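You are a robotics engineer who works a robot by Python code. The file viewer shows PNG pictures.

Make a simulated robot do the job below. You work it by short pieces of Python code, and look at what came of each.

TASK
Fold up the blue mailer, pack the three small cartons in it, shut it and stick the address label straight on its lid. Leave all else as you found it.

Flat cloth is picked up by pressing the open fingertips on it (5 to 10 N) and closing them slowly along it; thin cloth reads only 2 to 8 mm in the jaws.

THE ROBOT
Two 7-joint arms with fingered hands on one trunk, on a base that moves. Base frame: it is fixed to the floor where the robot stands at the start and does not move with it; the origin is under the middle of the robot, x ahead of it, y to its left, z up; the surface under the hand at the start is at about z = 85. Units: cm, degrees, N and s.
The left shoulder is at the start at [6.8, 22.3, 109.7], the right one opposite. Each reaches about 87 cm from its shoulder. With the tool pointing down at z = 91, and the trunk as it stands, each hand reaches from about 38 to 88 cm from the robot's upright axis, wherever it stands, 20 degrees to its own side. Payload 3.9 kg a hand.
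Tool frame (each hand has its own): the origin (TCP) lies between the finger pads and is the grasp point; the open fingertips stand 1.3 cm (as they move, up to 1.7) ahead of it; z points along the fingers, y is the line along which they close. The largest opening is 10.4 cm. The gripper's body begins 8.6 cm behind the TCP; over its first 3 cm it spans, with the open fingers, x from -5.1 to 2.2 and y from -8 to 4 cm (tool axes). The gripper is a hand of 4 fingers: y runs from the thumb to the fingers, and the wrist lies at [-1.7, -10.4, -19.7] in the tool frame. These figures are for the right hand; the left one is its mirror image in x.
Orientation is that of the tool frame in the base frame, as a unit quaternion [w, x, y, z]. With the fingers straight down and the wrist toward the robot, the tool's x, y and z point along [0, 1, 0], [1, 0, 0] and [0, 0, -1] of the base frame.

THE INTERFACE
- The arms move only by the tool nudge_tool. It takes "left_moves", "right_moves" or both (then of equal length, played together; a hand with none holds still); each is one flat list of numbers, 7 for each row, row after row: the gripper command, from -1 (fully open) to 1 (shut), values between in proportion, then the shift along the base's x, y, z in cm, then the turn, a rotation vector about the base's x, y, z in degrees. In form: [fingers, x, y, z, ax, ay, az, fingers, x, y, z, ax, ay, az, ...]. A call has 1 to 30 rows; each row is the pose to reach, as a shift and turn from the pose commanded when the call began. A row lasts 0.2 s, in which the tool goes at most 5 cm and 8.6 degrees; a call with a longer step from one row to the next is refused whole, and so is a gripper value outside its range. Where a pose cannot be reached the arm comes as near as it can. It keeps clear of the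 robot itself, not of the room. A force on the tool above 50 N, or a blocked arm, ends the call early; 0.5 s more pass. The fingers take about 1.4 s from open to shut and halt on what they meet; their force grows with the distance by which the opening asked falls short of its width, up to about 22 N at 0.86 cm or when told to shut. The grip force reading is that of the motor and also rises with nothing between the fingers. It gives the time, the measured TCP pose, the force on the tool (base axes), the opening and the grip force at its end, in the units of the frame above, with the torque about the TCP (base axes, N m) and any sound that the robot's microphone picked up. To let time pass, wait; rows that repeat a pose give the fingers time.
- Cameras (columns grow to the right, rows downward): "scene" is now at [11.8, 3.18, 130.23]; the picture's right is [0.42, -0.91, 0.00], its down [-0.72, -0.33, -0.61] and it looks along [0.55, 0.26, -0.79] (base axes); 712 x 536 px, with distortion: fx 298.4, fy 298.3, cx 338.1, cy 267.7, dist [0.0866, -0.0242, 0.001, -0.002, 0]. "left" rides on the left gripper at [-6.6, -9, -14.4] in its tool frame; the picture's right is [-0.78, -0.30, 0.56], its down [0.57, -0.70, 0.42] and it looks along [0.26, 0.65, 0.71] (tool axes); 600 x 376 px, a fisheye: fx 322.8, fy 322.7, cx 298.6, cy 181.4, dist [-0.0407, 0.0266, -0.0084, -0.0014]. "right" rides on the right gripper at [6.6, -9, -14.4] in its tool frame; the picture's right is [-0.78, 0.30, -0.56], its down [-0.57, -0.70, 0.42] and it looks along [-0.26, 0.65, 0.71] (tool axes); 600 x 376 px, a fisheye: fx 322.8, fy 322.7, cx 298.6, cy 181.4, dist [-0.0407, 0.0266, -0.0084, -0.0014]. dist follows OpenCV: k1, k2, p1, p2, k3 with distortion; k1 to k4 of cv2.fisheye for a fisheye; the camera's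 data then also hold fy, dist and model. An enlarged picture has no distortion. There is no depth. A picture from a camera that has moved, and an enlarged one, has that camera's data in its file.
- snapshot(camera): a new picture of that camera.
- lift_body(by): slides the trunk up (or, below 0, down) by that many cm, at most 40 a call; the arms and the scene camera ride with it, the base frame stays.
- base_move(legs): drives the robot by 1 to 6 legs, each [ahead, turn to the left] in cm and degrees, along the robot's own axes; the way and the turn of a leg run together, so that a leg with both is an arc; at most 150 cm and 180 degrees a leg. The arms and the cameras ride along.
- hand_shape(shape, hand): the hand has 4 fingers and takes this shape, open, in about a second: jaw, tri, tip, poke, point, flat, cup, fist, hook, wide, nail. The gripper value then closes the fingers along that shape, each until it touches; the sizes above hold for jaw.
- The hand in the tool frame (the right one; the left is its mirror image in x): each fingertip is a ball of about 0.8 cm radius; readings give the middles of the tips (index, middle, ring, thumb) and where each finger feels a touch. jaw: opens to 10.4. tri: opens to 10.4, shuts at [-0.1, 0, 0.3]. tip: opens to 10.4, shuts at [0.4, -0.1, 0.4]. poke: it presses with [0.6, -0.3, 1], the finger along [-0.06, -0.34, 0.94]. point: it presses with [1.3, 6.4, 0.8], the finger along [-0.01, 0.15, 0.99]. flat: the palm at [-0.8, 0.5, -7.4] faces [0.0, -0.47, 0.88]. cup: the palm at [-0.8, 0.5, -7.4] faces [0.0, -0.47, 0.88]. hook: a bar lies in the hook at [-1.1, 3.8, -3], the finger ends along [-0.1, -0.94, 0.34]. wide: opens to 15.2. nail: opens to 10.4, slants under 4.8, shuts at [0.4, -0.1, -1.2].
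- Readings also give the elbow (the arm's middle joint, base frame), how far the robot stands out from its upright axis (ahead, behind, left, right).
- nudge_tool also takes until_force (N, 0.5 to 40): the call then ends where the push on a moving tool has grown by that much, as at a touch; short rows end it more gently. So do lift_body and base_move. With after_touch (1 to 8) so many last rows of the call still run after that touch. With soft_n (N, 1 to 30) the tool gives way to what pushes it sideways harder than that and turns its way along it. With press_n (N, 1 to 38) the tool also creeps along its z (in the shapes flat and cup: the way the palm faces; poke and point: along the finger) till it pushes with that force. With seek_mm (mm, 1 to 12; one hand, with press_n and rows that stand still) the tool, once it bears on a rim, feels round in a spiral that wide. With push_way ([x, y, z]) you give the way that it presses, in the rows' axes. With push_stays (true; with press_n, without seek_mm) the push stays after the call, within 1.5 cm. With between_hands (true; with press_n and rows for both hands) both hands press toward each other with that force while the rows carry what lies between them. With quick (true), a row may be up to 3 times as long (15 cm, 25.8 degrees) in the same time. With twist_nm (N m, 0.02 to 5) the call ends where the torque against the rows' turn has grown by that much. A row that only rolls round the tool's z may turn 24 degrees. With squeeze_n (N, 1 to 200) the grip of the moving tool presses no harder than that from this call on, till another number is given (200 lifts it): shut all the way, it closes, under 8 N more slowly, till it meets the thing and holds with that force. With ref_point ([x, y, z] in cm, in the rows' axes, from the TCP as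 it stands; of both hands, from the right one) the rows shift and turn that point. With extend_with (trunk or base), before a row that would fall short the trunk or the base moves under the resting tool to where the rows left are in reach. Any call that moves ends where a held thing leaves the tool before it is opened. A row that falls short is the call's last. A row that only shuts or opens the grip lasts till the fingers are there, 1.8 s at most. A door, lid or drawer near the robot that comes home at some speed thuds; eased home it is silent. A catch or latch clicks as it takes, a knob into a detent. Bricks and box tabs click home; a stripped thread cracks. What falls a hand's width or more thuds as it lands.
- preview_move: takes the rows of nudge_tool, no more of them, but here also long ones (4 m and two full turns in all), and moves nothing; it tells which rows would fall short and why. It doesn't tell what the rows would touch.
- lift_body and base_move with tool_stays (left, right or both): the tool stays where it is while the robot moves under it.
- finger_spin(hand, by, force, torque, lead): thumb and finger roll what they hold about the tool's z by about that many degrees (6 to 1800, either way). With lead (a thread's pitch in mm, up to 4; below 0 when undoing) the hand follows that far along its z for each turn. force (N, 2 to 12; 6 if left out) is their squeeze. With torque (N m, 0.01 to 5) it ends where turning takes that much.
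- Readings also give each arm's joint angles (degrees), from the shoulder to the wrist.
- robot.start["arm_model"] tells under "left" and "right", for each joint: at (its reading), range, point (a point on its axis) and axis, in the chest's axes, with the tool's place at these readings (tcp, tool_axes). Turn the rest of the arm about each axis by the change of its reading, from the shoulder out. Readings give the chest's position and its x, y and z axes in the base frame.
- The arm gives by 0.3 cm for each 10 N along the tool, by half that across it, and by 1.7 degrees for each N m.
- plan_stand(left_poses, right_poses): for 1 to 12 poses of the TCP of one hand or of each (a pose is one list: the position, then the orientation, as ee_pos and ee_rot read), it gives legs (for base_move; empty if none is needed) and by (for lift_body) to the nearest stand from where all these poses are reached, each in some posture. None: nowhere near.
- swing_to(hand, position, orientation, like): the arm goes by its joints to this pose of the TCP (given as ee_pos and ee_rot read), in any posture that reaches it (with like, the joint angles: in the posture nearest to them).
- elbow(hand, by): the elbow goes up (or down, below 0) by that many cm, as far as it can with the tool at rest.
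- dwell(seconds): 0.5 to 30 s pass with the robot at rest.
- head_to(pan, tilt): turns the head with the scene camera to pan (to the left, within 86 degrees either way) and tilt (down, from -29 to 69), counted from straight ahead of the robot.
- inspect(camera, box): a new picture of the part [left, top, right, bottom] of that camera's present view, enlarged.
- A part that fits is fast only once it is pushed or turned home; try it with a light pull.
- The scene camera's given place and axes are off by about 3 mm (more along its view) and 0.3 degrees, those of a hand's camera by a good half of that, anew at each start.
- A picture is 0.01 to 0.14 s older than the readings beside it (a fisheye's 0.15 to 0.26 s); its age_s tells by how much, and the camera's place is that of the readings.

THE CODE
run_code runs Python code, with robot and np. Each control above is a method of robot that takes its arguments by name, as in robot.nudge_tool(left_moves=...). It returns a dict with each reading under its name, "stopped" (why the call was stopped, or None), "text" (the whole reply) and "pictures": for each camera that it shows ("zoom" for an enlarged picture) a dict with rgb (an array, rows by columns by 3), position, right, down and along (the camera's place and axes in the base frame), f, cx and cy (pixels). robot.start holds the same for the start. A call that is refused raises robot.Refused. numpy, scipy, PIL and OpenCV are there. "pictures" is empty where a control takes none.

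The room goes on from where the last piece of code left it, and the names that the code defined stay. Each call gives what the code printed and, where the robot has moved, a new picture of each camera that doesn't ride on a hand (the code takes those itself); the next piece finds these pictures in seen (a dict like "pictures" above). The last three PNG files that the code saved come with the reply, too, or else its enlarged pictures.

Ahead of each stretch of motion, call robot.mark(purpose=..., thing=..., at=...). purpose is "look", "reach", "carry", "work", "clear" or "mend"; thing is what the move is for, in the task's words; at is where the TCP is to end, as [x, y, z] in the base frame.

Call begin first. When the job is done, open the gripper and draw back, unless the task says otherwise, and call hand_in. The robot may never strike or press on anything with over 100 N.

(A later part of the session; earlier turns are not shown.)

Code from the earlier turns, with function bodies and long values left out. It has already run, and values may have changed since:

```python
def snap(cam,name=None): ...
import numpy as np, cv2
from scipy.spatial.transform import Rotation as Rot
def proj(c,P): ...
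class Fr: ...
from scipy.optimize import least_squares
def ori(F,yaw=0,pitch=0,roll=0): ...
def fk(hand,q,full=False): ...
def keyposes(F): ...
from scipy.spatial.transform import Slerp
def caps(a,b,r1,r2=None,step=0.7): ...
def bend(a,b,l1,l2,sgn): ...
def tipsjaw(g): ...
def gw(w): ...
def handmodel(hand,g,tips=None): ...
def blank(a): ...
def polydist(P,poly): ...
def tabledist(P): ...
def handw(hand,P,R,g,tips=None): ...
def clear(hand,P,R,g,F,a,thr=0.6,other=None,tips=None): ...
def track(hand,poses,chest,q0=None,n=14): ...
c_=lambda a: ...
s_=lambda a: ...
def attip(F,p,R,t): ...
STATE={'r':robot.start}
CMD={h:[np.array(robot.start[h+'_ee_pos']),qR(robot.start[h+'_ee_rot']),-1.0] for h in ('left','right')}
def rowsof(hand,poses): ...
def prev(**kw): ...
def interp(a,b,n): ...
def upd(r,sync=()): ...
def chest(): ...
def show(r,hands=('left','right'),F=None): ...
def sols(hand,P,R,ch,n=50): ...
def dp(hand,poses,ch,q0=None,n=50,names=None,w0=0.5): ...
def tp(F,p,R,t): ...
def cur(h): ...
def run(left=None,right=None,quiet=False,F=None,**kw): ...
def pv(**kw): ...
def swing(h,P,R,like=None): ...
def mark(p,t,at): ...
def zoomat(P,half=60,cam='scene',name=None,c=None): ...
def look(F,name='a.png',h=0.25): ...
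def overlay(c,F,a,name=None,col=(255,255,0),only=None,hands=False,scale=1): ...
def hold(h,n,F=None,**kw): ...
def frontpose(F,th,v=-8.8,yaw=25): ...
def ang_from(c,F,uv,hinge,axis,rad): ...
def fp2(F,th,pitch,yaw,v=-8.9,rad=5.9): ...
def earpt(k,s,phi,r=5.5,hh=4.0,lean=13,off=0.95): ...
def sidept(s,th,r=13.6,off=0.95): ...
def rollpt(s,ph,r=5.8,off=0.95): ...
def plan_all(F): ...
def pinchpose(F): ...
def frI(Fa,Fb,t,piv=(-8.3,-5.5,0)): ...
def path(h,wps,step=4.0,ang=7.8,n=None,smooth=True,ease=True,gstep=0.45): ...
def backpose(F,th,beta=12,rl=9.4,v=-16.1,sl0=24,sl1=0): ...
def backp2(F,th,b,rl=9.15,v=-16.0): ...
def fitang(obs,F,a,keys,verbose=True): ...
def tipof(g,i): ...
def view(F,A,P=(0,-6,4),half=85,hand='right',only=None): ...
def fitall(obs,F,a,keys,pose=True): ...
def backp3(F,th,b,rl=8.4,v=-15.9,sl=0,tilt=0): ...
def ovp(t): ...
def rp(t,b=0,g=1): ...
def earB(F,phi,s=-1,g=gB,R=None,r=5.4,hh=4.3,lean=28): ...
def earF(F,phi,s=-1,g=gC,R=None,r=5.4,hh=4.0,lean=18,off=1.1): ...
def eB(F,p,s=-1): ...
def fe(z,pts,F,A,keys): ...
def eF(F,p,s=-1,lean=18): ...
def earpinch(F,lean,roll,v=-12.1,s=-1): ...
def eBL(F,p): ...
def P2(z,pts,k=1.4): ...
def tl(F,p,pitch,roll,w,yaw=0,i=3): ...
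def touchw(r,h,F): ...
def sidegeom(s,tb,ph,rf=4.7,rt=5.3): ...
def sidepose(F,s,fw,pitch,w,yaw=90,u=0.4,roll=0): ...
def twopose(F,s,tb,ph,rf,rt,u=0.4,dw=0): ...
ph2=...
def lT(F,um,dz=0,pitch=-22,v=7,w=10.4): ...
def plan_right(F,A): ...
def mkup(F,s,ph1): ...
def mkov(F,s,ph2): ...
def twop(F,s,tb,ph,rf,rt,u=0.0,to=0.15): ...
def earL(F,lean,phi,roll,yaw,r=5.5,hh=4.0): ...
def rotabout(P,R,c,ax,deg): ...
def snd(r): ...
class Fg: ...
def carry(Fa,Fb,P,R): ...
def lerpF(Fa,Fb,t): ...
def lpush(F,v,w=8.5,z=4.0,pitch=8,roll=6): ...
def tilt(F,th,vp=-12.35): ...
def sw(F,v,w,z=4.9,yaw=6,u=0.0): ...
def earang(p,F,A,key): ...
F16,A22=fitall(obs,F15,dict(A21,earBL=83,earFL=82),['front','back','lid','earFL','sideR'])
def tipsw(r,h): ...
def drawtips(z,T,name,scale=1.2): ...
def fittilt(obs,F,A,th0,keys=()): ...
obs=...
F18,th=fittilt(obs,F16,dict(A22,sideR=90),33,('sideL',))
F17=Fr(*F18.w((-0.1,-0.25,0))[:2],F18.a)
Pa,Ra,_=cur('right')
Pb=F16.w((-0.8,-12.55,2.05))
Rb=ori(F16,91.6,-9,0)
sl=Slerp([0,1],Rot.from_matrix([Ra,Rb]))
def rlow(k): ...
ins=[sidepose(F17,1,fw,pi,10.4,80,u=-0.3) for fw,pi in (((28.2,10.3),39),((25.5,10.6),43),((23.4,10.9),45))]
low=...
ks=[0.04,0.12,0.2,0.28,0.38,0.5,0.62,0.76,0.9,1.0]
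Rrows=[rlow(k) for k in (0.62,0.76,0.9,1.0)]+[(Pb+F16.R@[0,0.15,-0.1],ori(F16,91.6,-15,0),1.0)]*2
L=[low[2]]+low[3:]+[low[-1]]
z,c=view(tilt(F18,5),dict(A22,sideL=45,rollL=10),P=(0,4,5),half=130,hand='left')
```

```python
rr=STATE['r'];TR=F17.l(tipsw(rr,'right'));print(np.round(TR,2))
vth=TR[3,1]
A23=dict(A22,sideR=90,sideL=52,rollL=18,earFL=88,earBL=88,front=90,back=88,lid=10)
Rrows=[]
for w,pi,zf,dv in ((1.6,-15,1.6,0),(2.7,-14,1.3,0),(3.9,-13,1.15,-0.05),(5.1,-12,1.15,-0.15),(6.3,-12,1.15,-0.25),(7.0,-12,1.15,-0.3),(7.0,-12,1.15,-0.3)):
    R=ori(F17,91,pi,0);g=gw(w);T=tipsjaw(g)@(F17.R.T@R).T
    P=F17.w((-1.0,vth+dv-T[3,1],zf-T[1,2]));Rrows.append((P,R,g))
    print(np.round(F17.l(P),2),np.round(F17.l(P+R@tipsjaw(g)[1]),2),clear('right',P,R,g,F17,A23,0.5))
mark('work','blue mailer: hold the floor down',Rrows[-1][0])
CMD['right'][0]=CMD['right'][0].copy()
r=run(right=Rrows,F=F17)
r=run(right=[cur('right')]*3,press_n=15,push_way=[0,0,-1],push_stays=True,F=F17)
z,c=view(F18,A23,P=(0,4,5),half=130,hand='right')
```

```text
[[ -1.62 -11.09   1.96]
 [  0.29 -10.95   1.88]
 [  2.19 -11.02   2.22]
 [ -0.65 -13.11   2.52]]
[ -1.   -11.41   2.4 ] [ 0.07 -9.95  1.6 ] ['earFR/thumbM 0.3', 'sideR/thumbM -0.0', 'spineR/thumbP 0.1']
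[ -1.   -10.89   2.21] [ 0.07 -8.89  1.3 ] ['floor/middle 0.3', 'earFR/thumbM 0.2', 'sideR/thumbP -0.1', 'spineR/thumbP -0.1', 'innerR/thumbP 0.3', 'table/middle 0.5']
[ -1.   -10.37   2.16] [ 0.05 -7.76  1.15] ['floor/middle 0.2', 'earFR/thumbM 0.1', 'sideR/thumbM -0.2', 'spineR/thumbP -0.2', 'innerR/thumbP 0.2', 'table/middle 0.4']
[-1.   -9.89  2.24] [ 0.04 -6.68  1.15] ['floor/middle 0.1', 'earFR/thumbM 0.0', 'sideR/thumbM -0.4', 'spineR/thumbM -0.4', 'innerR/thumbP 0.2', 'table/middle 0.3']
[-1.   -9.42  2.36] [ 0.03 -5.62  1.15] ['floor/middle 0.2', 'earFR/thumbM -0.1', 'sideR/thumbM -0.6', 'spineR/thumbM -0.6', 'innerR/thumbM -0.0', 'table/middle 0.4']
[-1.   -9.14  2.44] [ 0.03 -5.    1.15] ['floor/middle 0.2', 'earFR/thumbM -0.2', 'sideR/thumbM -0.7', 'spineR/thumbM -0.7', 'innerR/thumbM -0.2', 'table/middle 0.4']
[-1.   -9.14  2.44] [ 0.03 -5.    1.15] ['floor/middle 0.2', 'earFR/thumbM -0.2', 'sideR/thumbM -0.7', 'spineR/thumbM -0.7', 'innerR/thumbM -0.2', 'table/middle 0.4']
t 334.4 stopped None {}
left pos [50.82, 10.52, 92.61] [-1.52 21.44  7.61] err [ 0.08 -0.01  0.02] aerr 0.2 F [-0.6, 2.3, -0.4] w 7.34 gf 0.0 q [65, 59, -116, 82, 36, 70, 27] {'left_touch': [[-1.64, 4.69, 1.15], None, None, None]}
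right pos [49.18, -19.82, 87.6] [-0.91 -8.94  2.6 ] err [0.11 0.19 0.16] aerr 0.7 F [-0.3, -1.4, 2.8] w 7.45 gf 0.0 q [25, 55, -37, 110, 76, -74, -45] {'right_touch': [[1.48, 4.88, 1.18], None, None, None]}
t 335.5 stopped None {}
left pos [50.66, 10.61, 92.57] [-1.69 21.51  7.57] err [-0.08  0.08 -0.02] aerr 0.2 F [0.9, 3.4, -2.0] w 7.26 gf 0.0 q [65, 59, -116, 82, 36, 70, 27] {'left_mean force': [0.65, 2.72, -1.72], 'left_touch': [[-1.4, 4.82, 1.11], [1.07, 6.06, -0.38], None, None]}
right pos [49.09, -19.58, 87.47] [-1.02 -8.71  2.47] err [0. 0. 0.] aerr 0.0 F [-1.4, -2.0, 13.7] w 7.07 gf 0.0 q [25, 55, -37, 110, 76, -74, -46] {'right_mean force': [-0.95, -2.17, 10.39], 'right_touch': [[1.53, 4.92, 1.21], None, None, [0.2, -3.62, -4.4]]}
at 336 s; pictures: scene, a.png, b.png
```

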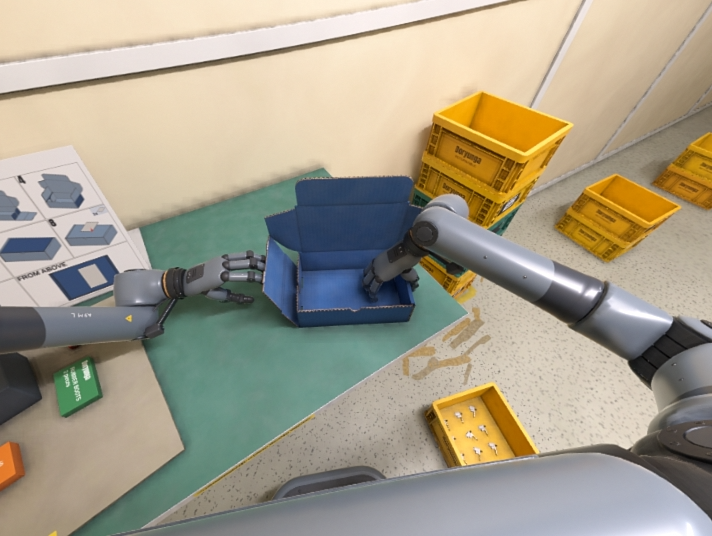

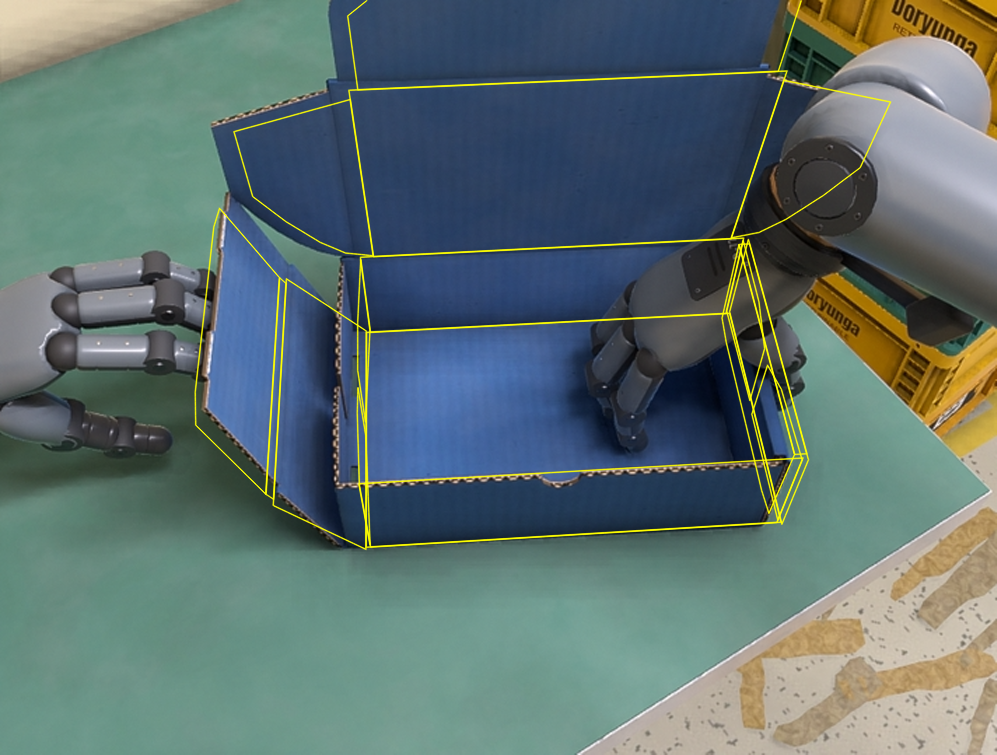

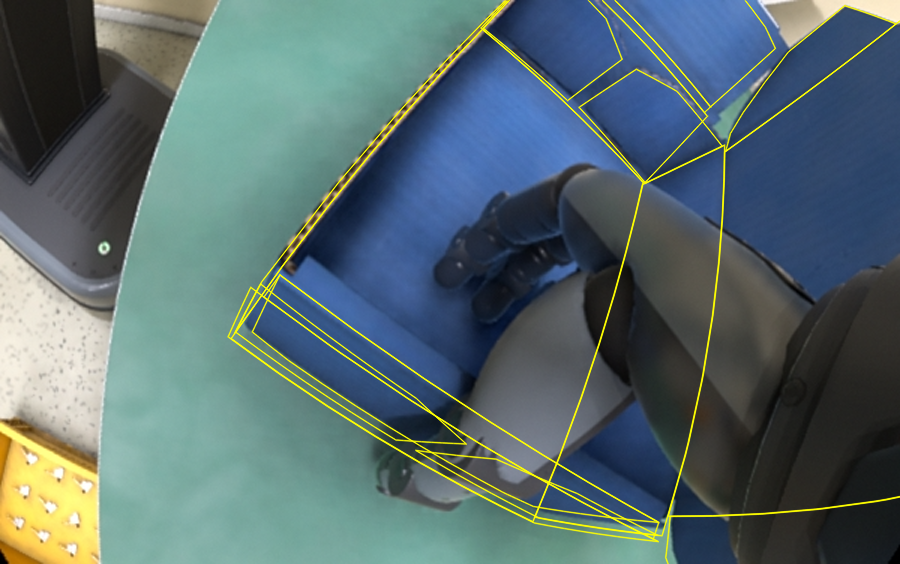

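```python
obs=P2(z,[((204,411),'innerL',(-7.35,27.25)),((229,194),'innerL',(7.35,27.25)),((275,499),'sideL',(-8,19.5)),((335,547),'sideL',(-8,12.22)),((336,486),'front',(-15.15,11.95)),((781,462),'front',(-15.15,-11.95)),((762,523),'front',(-7.87,-11.95)),((212,126),'flapL',(27.6,17.4)),((343,259),'earBL',(14.95,11.95)),((328,80),'lid',(30.4,11.15)),((769,66),'lid',(30.4,-11.15))],1.4)
F19,A24=fitall(obs,F18,A23,['front','back','lid','sideL','rollL'])
S=snap('scene');z1=zoomat(F19.w((7,16,13)),35,c=S);overlay(z1,F19,A24,'a.png',scale=1.2,only=['flapL','innerL'])
cR=snap('right');z3=zoomat(F19.w((7,16,13)),45,cam='right',c=cR,name='b.png')
bl=blank(A24);print(np.round(bl['innerL'],2));print(np.round(bl['flapL'],2))
```

```text
F [50.87 -9.61] -4.79 {'front': np.float64(89.4), 'back': np.float64(88.4), 'lid': np.float64(7.5), 'sideL': np.float64(64.8), 'rollL': np.float64(8.0)} res [0, 0, 0, 0, -1, -2, 7, 2, 0, -1, 0, 1, -4, 2, 1, -1, 0, 1, -1, 2, -3, 0]
[[-7.62 15.56  7.31]
 [ 7.62 15.56  7.31]
 [ 7.35 17.65 14.08]
 [ 5.6  17.76 14.41]
 [-5.6  17.76 14.41]
 [-7.35 17.65 14.08]]
[[ 8.07 11.15  7.48]
 [ 8.02 12.8   7.92]
 [ 7.89 14.2   9.22]
 [ 7.65 15.9  11.51]
 [ 7.39 17.4  14.09]
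 [ 6.8  17.4  19.76]
 [ 6.59 11.15 21.85]]
at 336 s; pictures: a.png, b.png
```

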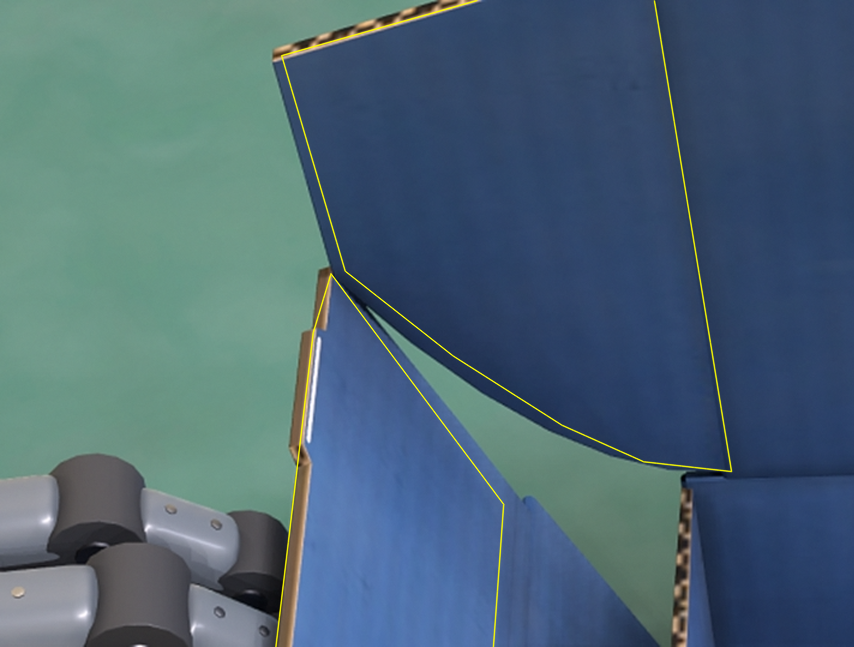

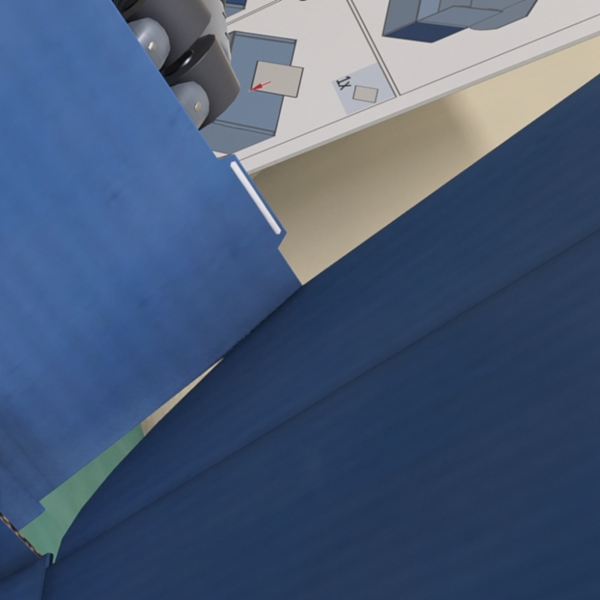

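```python
F20=Fr(*F19.w((-0.1,-0.25,0))[:2],F19.a)
rr=STATE['r'];upd(rr,('right',));Pr,Rr,gr=cur('right');TR=tipsw(rr,'right');print(np.round(F20.l(TR),2))
for th in (0,4,7,10,13):
    P,R=rotabout(Pr,Rr,TR[1],F20.R[:,1],th)
    print(th,[x for x in clear('right',P,R,gr,F20,A24,2.5) if x.split('/')[0] in('lid','flapR','tuck','back')],'|',[x for x in clear('right',P,R,gr,F20,dict(A24,lid=1),2.5) if x.split('/')[0] in('lid','flapR','tuck','back')])
cL=snap('left');z3=zoomat(F19.w((6,-12,20)),70,cam='left',c=cL,name='a.png')
z1=zoomat(F19.w((4,-14,22)),60,c=S,name='b.png')
```

```text
[[ -2.05  -5.54   1.2 ]
 [  0.14  -5.73   1.28]
 [  2.36  -5.52   1.68]
 [ -0.66 -14.24   3.02]]
0 ['lid/wrist 2.3', 'flapR/wrist 1.3'] | []
4 ['lid/wrist 1.2', 'tuck/wrist 1.6', 'flapR/wrist -0.0'] | ['flapR/wrist 1.4']
7 ['lid/wrist 0.5', 'tuck/wrist 1.0', 'flapR/wrist -1.1'] | ['lid/wrist 1.7', 'tuck/wrist 2.1', 'flapR/wrist 0.3']
10 ['lid/wrist -0.1', 'tuck/wrist 0.5', 'flapR/wrist -2.1'] | ['lid/wrist 0.9', 'tuck/wrist 1.4', 'flapR/wrist -0.8']
13 ['lid/wrist -0.7', 'tuck/wrist 0.3', 'flapR/wrist -3.1'] | ['lid/wrist 0.2', 'tuck/wrist 0.8', 'flapR/wrist -1.9']
at 336 s; pictures: a.png, b.png
```

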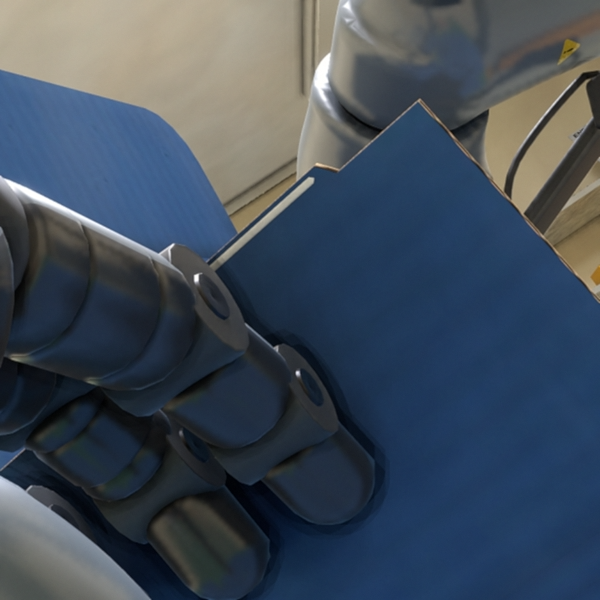

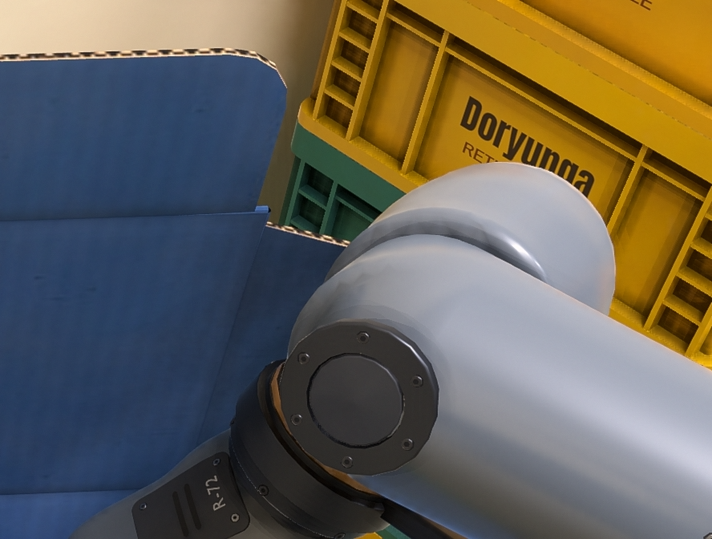

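```python
Pl,Rl,gl=cur('left')
mark('mend','blue mailer: lid out of the side wall\'s way',Pr)
r=run(left=[(Pl+F20.R@[0,0.6,-0.1],Rl,gl),(Pl+F20.R@[0,1.2,-0.3],Rl,gl)],F=F20,quiet=True)
upd(r,('right',));Pr,Rr,gr=cur('right');TR=tipsw(r,'right')
Rrows=[]
for th in (2,5,7.5,8.5,8.5):
    P,R=rotabout(Pr,Rr,TR[1],F20.R[:,1],th);Rrows.append((P-[0,0,0.7],R,gr))
r=run(right=Rrows,press_n=15,push_way=[0,0,-1],push_stays=True,F=F20)
z,c=view(F19,A24,P=(0,4,8),half=130,hand='right')
```

```text
t 338.4 stopped None {}
left pos [50.84, 11.87, 92.39] [-1.73 21.65  7.39] err [-0.    0.15  0.1 ] aerr 0.2 F [-0.2, -0.8, 0.0] w 7.36 gf 0.1 q [64, 59, -116, 80, 35, 72, 28] {'left_touch': [None, [0.96, 6.32, -0.43], None, None]}
right pos [49.47, -19.4, 87.26] [-0.48 -9.62  2.26] err [0. 0. 0.] aerr 0.0 F [-1.0, 0.7, 15.5] w 6.91 gf 2.1 q [29, 52, -37, 102, 83, -80, -47] {'right_touch': [None, [-1.58, 3.92, 1.08], [-3.74, 3.71, 0.87], [0.24, -3.61, -4.58]]}
at 338 s; pictures: scene, a.png, b.png
```

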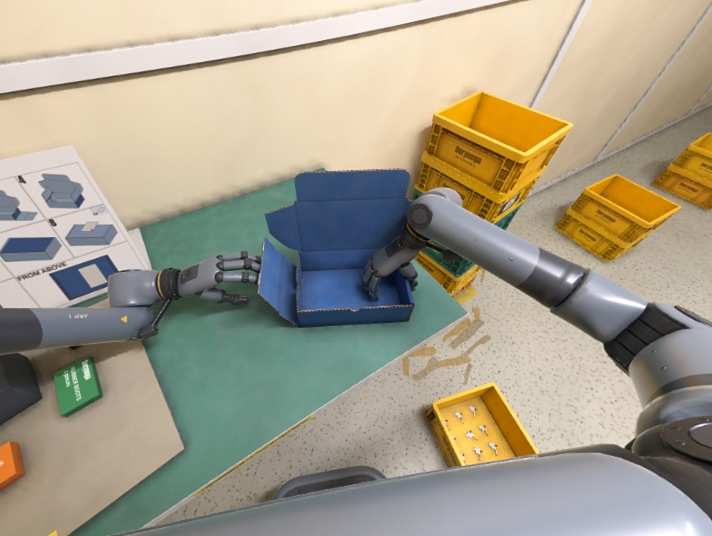

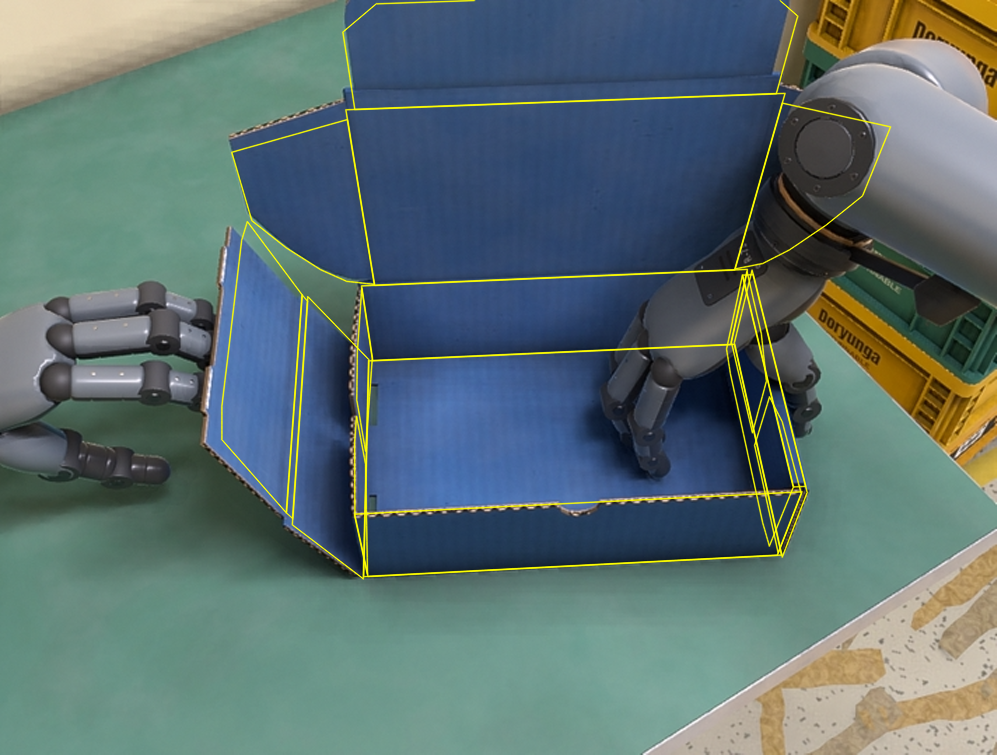

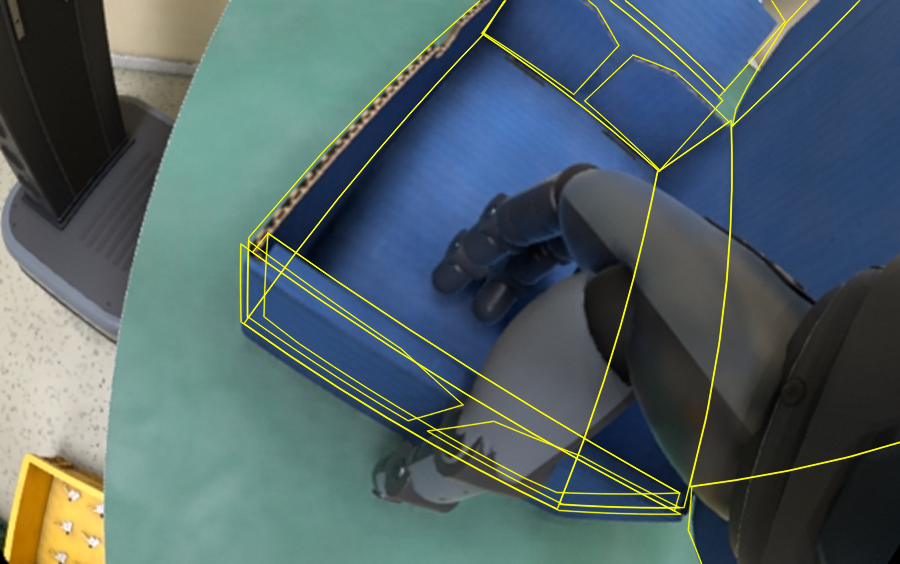

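```python
obs=P2(z,[((345,90),'lid',(30.4,11.15)),((229,136),'flapL',(27.6,17.4)),((778,76),'lid',(30.4,-11.15)),((203,445),'innerL',(-7.35,27.25)),((230,227),'innerL',(7.35,27.25)),((284,525),'sideL',(-8,19.5))],1.4)
_,A25=fitall(obs,F19,A24,['lid','sideL','rollL'],pose=False)
print(np.round(blank(A25)['flapL'][:,0],2))
phL=[(60,32,56,6.8,85,-0.2,4.7),(68,34,58,6.3,86,0,4.7),(77,37,60,6.1,88,0.1,4.7),(85,41,60,6.1,90,0.1,4.7)]
upL=mkup(F20,1,phL);ovL=[twop(F20,1,*q,u=0.1,to=0.1) for q in ph2]
print(np.round(F20.l(tipsw(r,'left')),2));print([np.round(F20.l(p[0]+p[1]@(tipsjaw(p[2])[1]*[-1,1,1])),1) for p in upL])
if A25['back']+A25['lid']<93:
    mark('work','blue mailer: left side wall up',ovL[0][0])
    r=run(left=upL+ovL[:1],F=F20,squeeze_n=10);print(np.round(F20.l(tipsw(r,'left')),2))
    z,c=view(F19,dict(A25,sideL=90,rollL=47),P=(0,8,6),half=90,hand='right')
```

```text
F [50.87 -9.61] -4.79 {'lid': np.float64(2.5), 'sideL': np.float64(61.2), 'rollL': np.float64(7.1)} res [1, 1, 3, 0, 1, -1, 0, 0, 0, 0, 0, 1]
[8.08 8.07 8.05 8.01 7.97 7.89 7.85]
[[-2.48 18.63 10.77]
 [-0.26 18.88 10.67]
 [ 1.87 19.47 11.11]
 [-1.96 24.13  3.49]]
[array([-0.2, 16.8, 11.8]), array([-0. , 15. , 12.3]), array([ 0.1, 12.8, 12.6]), array([ 0.1, 10.7, 12.4])]
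t 339.8 stopped None {}
left pos [50.71, 1.96, 93.99] [-1.03 11.77  8.99] err [-0.01  0.2   0.05] aerr 0.5 F [0.1, 2.9, 1.7] w 5.94 gf 0.0 q [66, 48, -114, 78, 36, 70, 29] {'left_touch': [None, [1.05, 3.59, 1.33], None, None]}
right pos [49.47, -19.41, 87.26] [-0.48 -9.63  2.26] err [ 0.   -0.01  0.  ] aerr 0.0 F [-1.2, -0.2, 14.4] w 7.08 gf 2.0 q [29, 52, -37, 102, 83, -80, -47] {'right_touch': [None, [-1.65, 4.04, 1.08], [-3.7, 3.69, 0.89], [0.21, -3.54, -4.65]]}
[[-1.98  9.4  12.04]
 [ 0.06  9.5  12.  ]
 [ 2.23  9.73 12.22]
 [-1.05 13.58  5.5 ]]
at 340 s; pictures: scene, a.png, b.png
```

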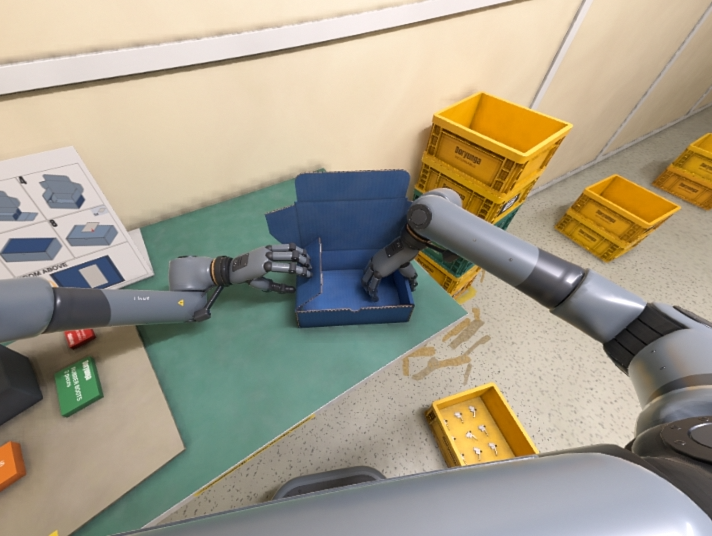

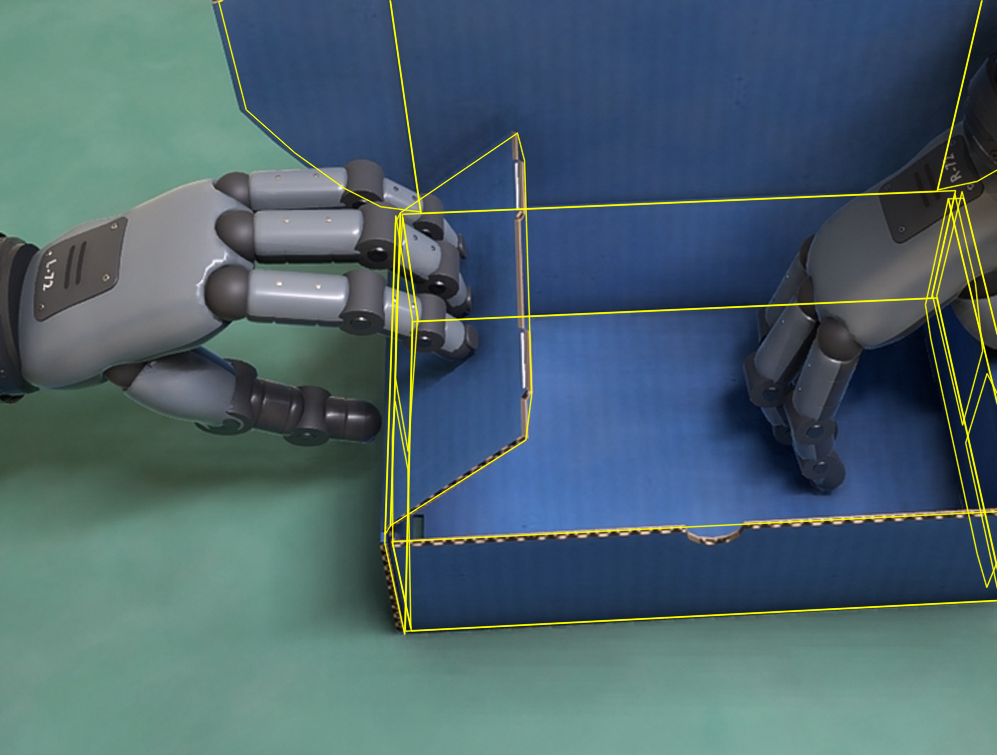

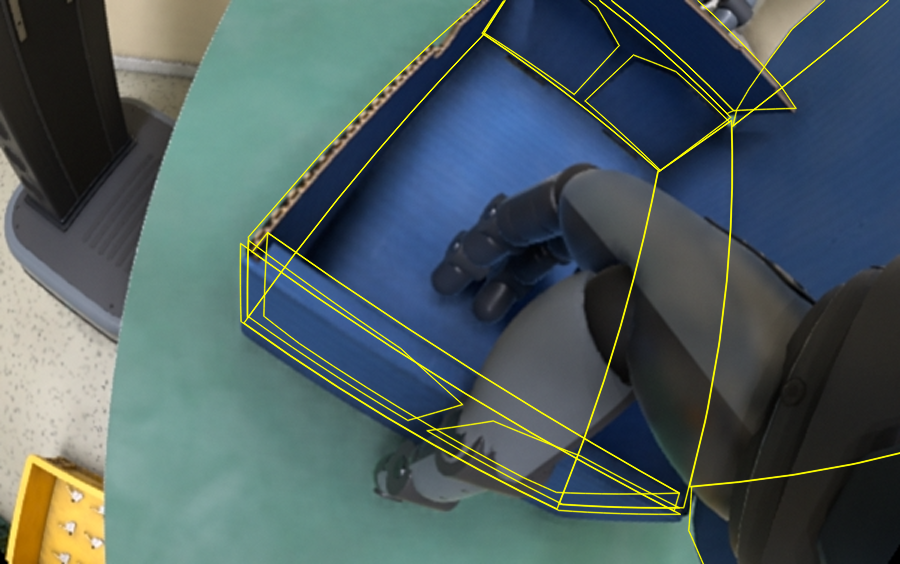

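```python
phL2=[(90,58,4.7,5.4),(90,69,4.7,5.4),(90,80,4.7,5.4),(90,91,4.7,5.4),(90,102,4.7,5.4),(90,113,4.7,5.4),(90,124,4.7,5.3),(90,135,4.7,5.0),(90,146,4.7,4.6),(90,157,4.7,4.1)]
ovL=[twop(F20,1,*q,u=0.1,to=-0.15) for q in phL2]
A26=dict(A25,sideL=90,earFL=90,earBL=90)
print([clear('left',*p,F20,dict(A26,rollL=q[1]),-0.3,other=handw('right',*cur('right'))) for p,q in zip(ovL,phL2)])
mark('work','blue mailer: left inner wall rolled over',ovL[-1][0])
r=run(left=ovL,F=F20,until_force=14);snd(r);print(np.round(F20.l(tipsw(r,'left')),2))
z,c=view(F19,dict(A26,rollL=157),P=(0,8,6),half=70,hand='right')
```

```text
[[], [], [], [], [], [], [], [], [], []]
t 342.5 stopped None {}
left pos [50.69, 1.14, 89.43] [-0.98 10.95  4.43] err [0.03 0.08 0.13] aerr 0.3 F [-0.6, 1.4, 4.0] w 3.28 gf 7.9 q [109, 31, -145, 93, 20, 24, 68] {'left_touch': [[-0.83, 1.69, 0.72], [1.08, 1.89, 0.95], [3.1, 1.52, 0.47], [-0.02, -1.56, 0.15]]}
right pos [49.44, -19.55, 87.42] [-0.5  -9.77  2.42] err [-0.03 -0.15  0.16] aerr 0.0 F [-0.3, 0.3, 16.0] w 7.35 gf 5.3 q [29, 51, -37, 101, 83, -80, -47] {'right_touch': [None, [-1.51, 4.08, 1.09], None, [0.21, -3.46, -4.63]]}
[]
[[-1.88  8.82  3.77]
 [ 0.09  8.74  3.78]
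 [ 2.13  8.94  4.16]
 [-0.97 13.24  4.49]]
at 343 s; pictures: scene, a.png, b.png
```

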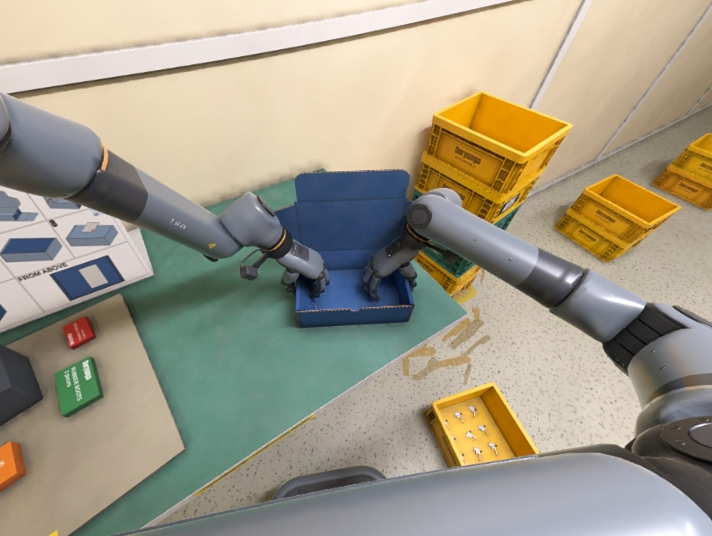

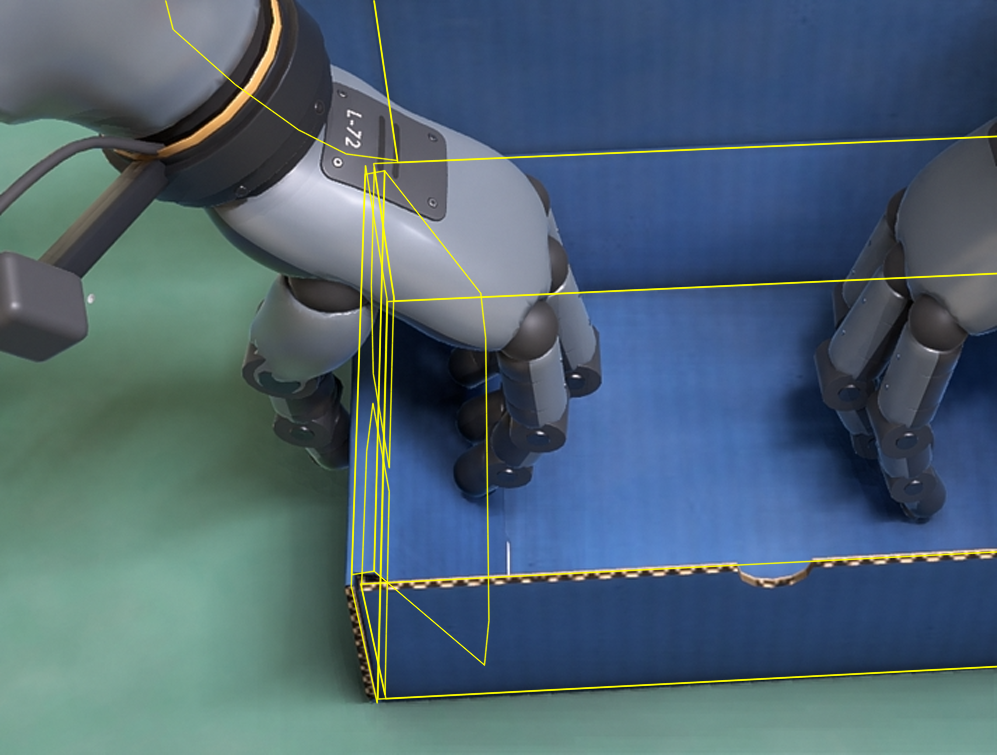

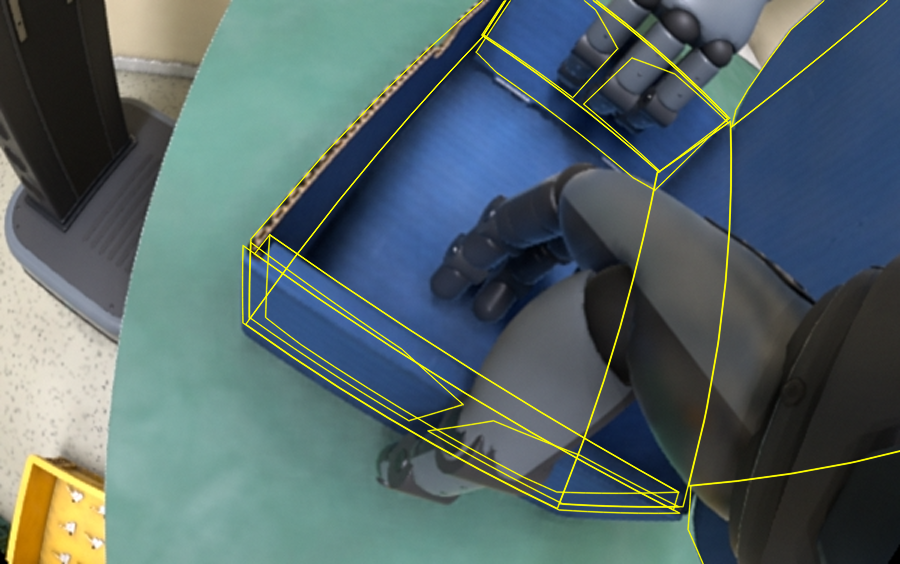

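```python
ovL=[twop(F20,1,*q,u=0.1,to=-0.1) for q in [(90,166,4.8,3.5),(90,174,4.9,3.0),(90,180,5.0,2.7)]]
Pe,Re,_=ovL[-1];Pe=Pe+F20.R@[0,0.1,0]
ovL+=[(Pe,Re,1.0),(Pe-[0,0,0.3],Re,1.0),(Pe-[0,0,0.6],Re,1.0),(Pe-[0,0,0.9],Re,1.0),(Pe-[0,0,0.9],Re,1.0)]
pv(left=ovL)
r=run(left=ovL,F=F20,squeeze_n=200);snd(r);print(np.round(F20.l(tipsw(r,'left')),2))
A26['rollL']=180
S=snap('scene');z1=zoomat(F19.w((-3,10,3)),32,c=S);overlay(z1,F19,A26,'b.png',scale=1.3,only=['floor','innerL','sideL'])
cR=snap('right');z3=zoomat(F19.w((-2,11.5,1)),45,cam='right',c=cR,name='a.png')
```

```text
left 8 ['every row is in reach']
t 345.3 stopped None {}
left pos [50.66, 1.37, 88.83] [-1.03 11.18  3.83] err [-0.09 -0.67  1.73] aerr 1.4 F [-4.1, -3.9, 36.4] w 2.47 gf 22.1 q [108, 31, -144, 93, 20, 23, 66] {'left_touch': [[-0.81, 1.27, 0.54], [0.89, 1.56, 1.02], [3.37, 1.23, 0.4], [0.05, -1.18, 0.13]]}
right pos [49.25, -19.59, 87.21] [-0.68 -9.83  2.21] err [-0.22 -0.19 -0.05] aerr 0.2 F [2.4, 0.9, 15.1] w 7.17 gf 5.3 q [29, 51, -38, 101, 83, -79, -47] {'right_touch': [None, [-1.61, 4.02, 1.07], [-3.7, 3.65, 0.87], [0.22, -3.49, -4.57]]}
[]
[[-1.82  9.71  3.3 ]
 [ 0.02  9.44  3.33]
 [ 2.03  9.66  3.8 ]
 [-0.88 12.96  3.88]]
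at 345 s; pictures: scene, b.png, a.png
```

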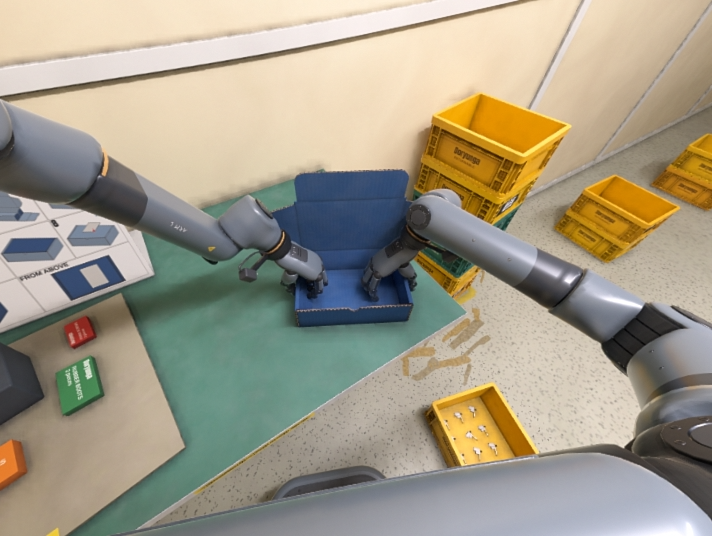

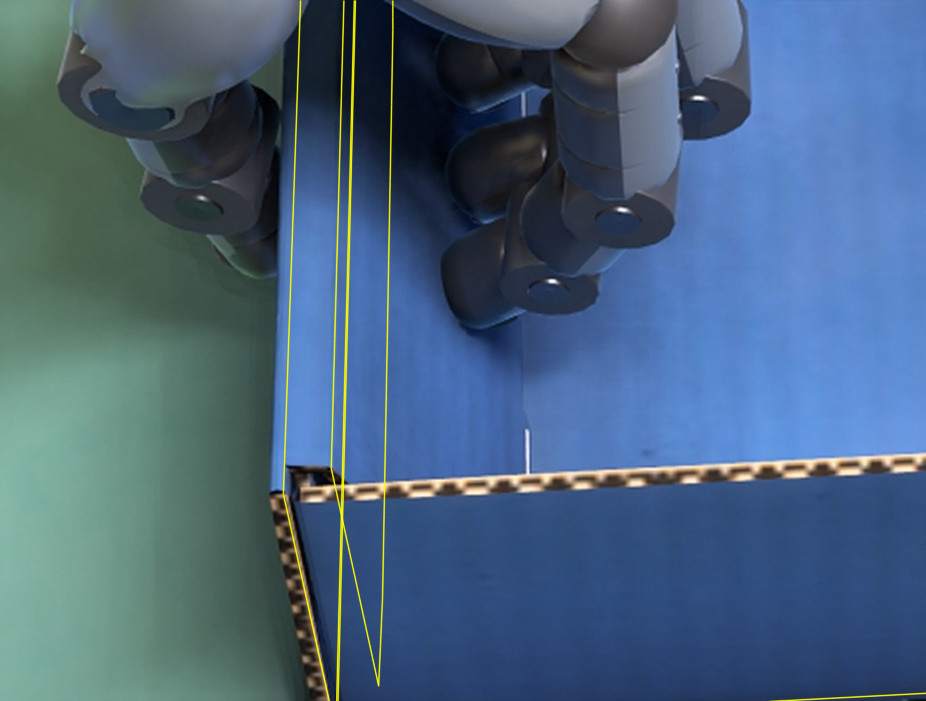

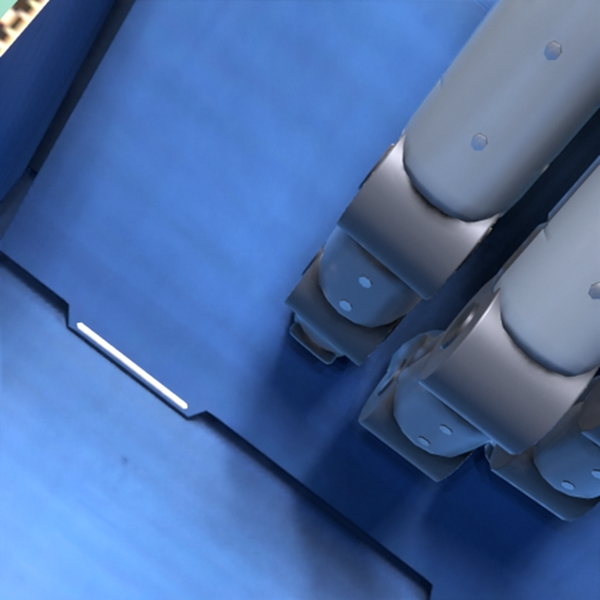

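```python
Pl,Rl,_=cur('left');print(np.round(F20.l(Pl),2))
r=run(left=[(Pl+[0,0,d],Rl,1.0) for d in (0.8,1.5,1.95,2.2,2.2,2.2)],F=F20);snd(r);print(np.round(F20.l(tipsw(r,'left')),2))
S=snap('scene');z1=zoomat(F19.w((-3,10,3)),32,c=S);overlay(z1,F19,A26,'b.png',scale=1.3,only=['floor','innerL','sideL'])
cR=snap('right');z3=zoomat(F19.w((-2,11.5,1)),45,cam='right',c=cR,name='a.png')
```

```text
[-1.   11.85  2.1 ]
t 346.7 stopped None {}
left pos [50.68, 1.76, 89.15] [-1.04 11.57  4.15] err [-0.07 -0.28 -0.15] aerr 0.4 F [1.2, -5.4, -0.4] w 2.13 gf 21.9 q [109, 32, -145, 94, 19, 24, 67] {'left_mean force': [0.16, -6.75, 0.13], 'left_touch': [[-0.8, 1.39, 0.6], [1.02, 1.61, 0.98], [3.16, 1.18, 0.16], [0.03, -0.99, 0.06]]}
right pos [49.28, -19.49, 87.27] [-0.66 -9.73  2.27] err [-0.19 -0.09  0.01] aerr 0.3 F [-2.6, 1.7, 15.5] w 6.78 gf 0.8 q [29, 52, -38, 102, 83, -80, -47] {'right_mean force': [-1.77, 1.67, 15.41], 'right_touch': [None, [-1.59, 3.93, 1.0], [-3.77, 3.59, 0.92], [0.19, -3.6, -4.62]]}
[]
[[-1.77  9.88  3.58]
 [ 0.13  9.69  3.53]
 [ 2.08  9.87  3.88]
 [-0.99 13.17  4.23]]
at 347 s; pictures: scene, b.png, a.png
```

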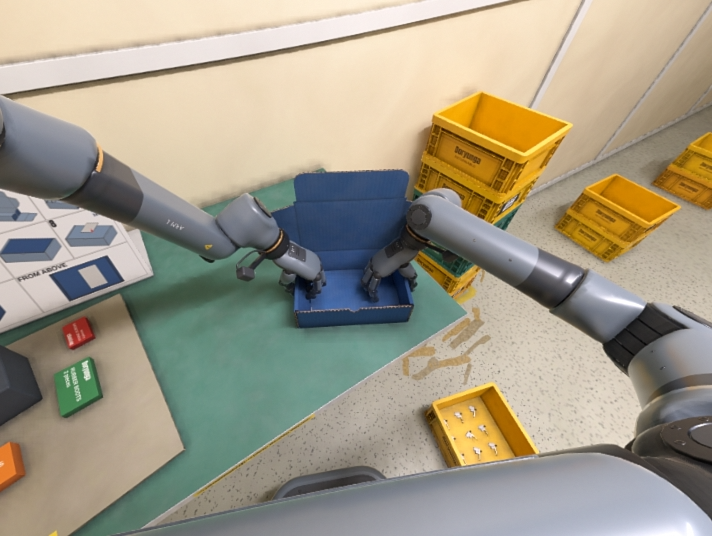

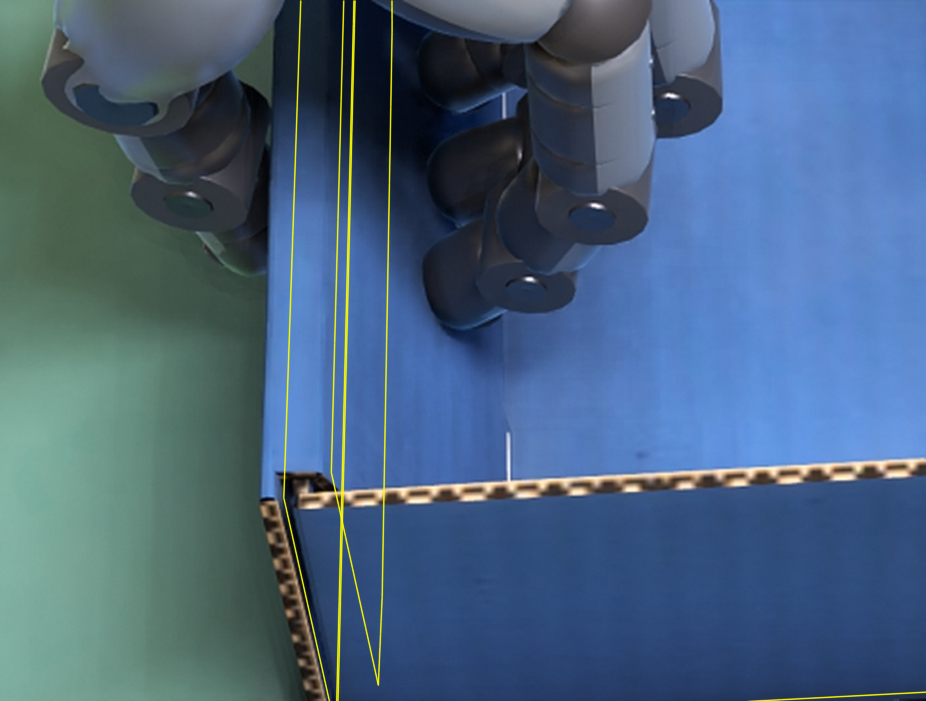

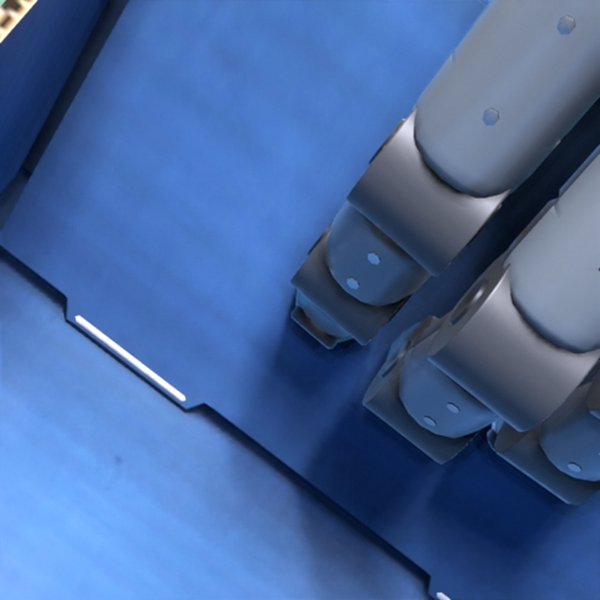

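```python
Pl,Rl,_=cur('left');TL=tipsw(r,'left');pc=(TL[1]+TL[3])/2+F20.R@[0,0.3,0.1]
L=[]
for k in (0.2,0.45,0.7,0.9,1,1):
    P,R=rotabout(Pl,Rl,pc,F20.R[:,0],-22*k);L.append((P+[0,0,0.15*k],R,1.0))
pv(left=L)
r=run(left=L,F=F20);snd(r);print(np.round(F20.l(tipsw(r,'left')),2))
S=snap('scene');z1=zoomat(F19.w((-3,10,3)),32,c=S);overlay(z1,F19,A26,'b.png',scale=1.3,only=['floor','innerL','sideL'])
cR=snap('right');z3=zoomat(F19.w((-2,11.5,1)),45,cam='right',c=cR,name='a.png')
```

```text
left 6 ['every row is in reach']
t 348.3 stopped None {}
left pos [50.63, 2.45, 89.27] [-1.15 12.25  4.27] err [-0.13  0.29 -0.12] aerr 0.2 F [0.5, 2.6, 0.4] w 1.18 gf 21.4 q [91, 47, -130, 92, 21, 31, 49] {'left_touch': [[-0.76, 0.69, 0.26], [1.12, 0.67, 0.09], [3.13, 0.64, -0.22], [0.03, -0.38, 0.2]]}
right pos [49.31, -19.44, 87.27] [-0.64 -9.67  2.27] err [-0.16 -0.04  0.01] aerr 0.3 F [-1.3, 0.5, 16.2] w 6.77 gf 0.3 q [29, 52, -38, 102, 83, -80, -47] {'right_touch': [None, [-1.63, 3.79, 1.07], [-3.72, 3.48, 0.89], [0.25, -3.59, -4.6]]}
[]
[[-1.98 11.07  4.25]
 [-0.02 11.02  4.32]
 [ 1.93 11.04  4.67]
 [-1.05 13.11  3.96]]
at 348 s; pictures: scene, b.png, a.png
```

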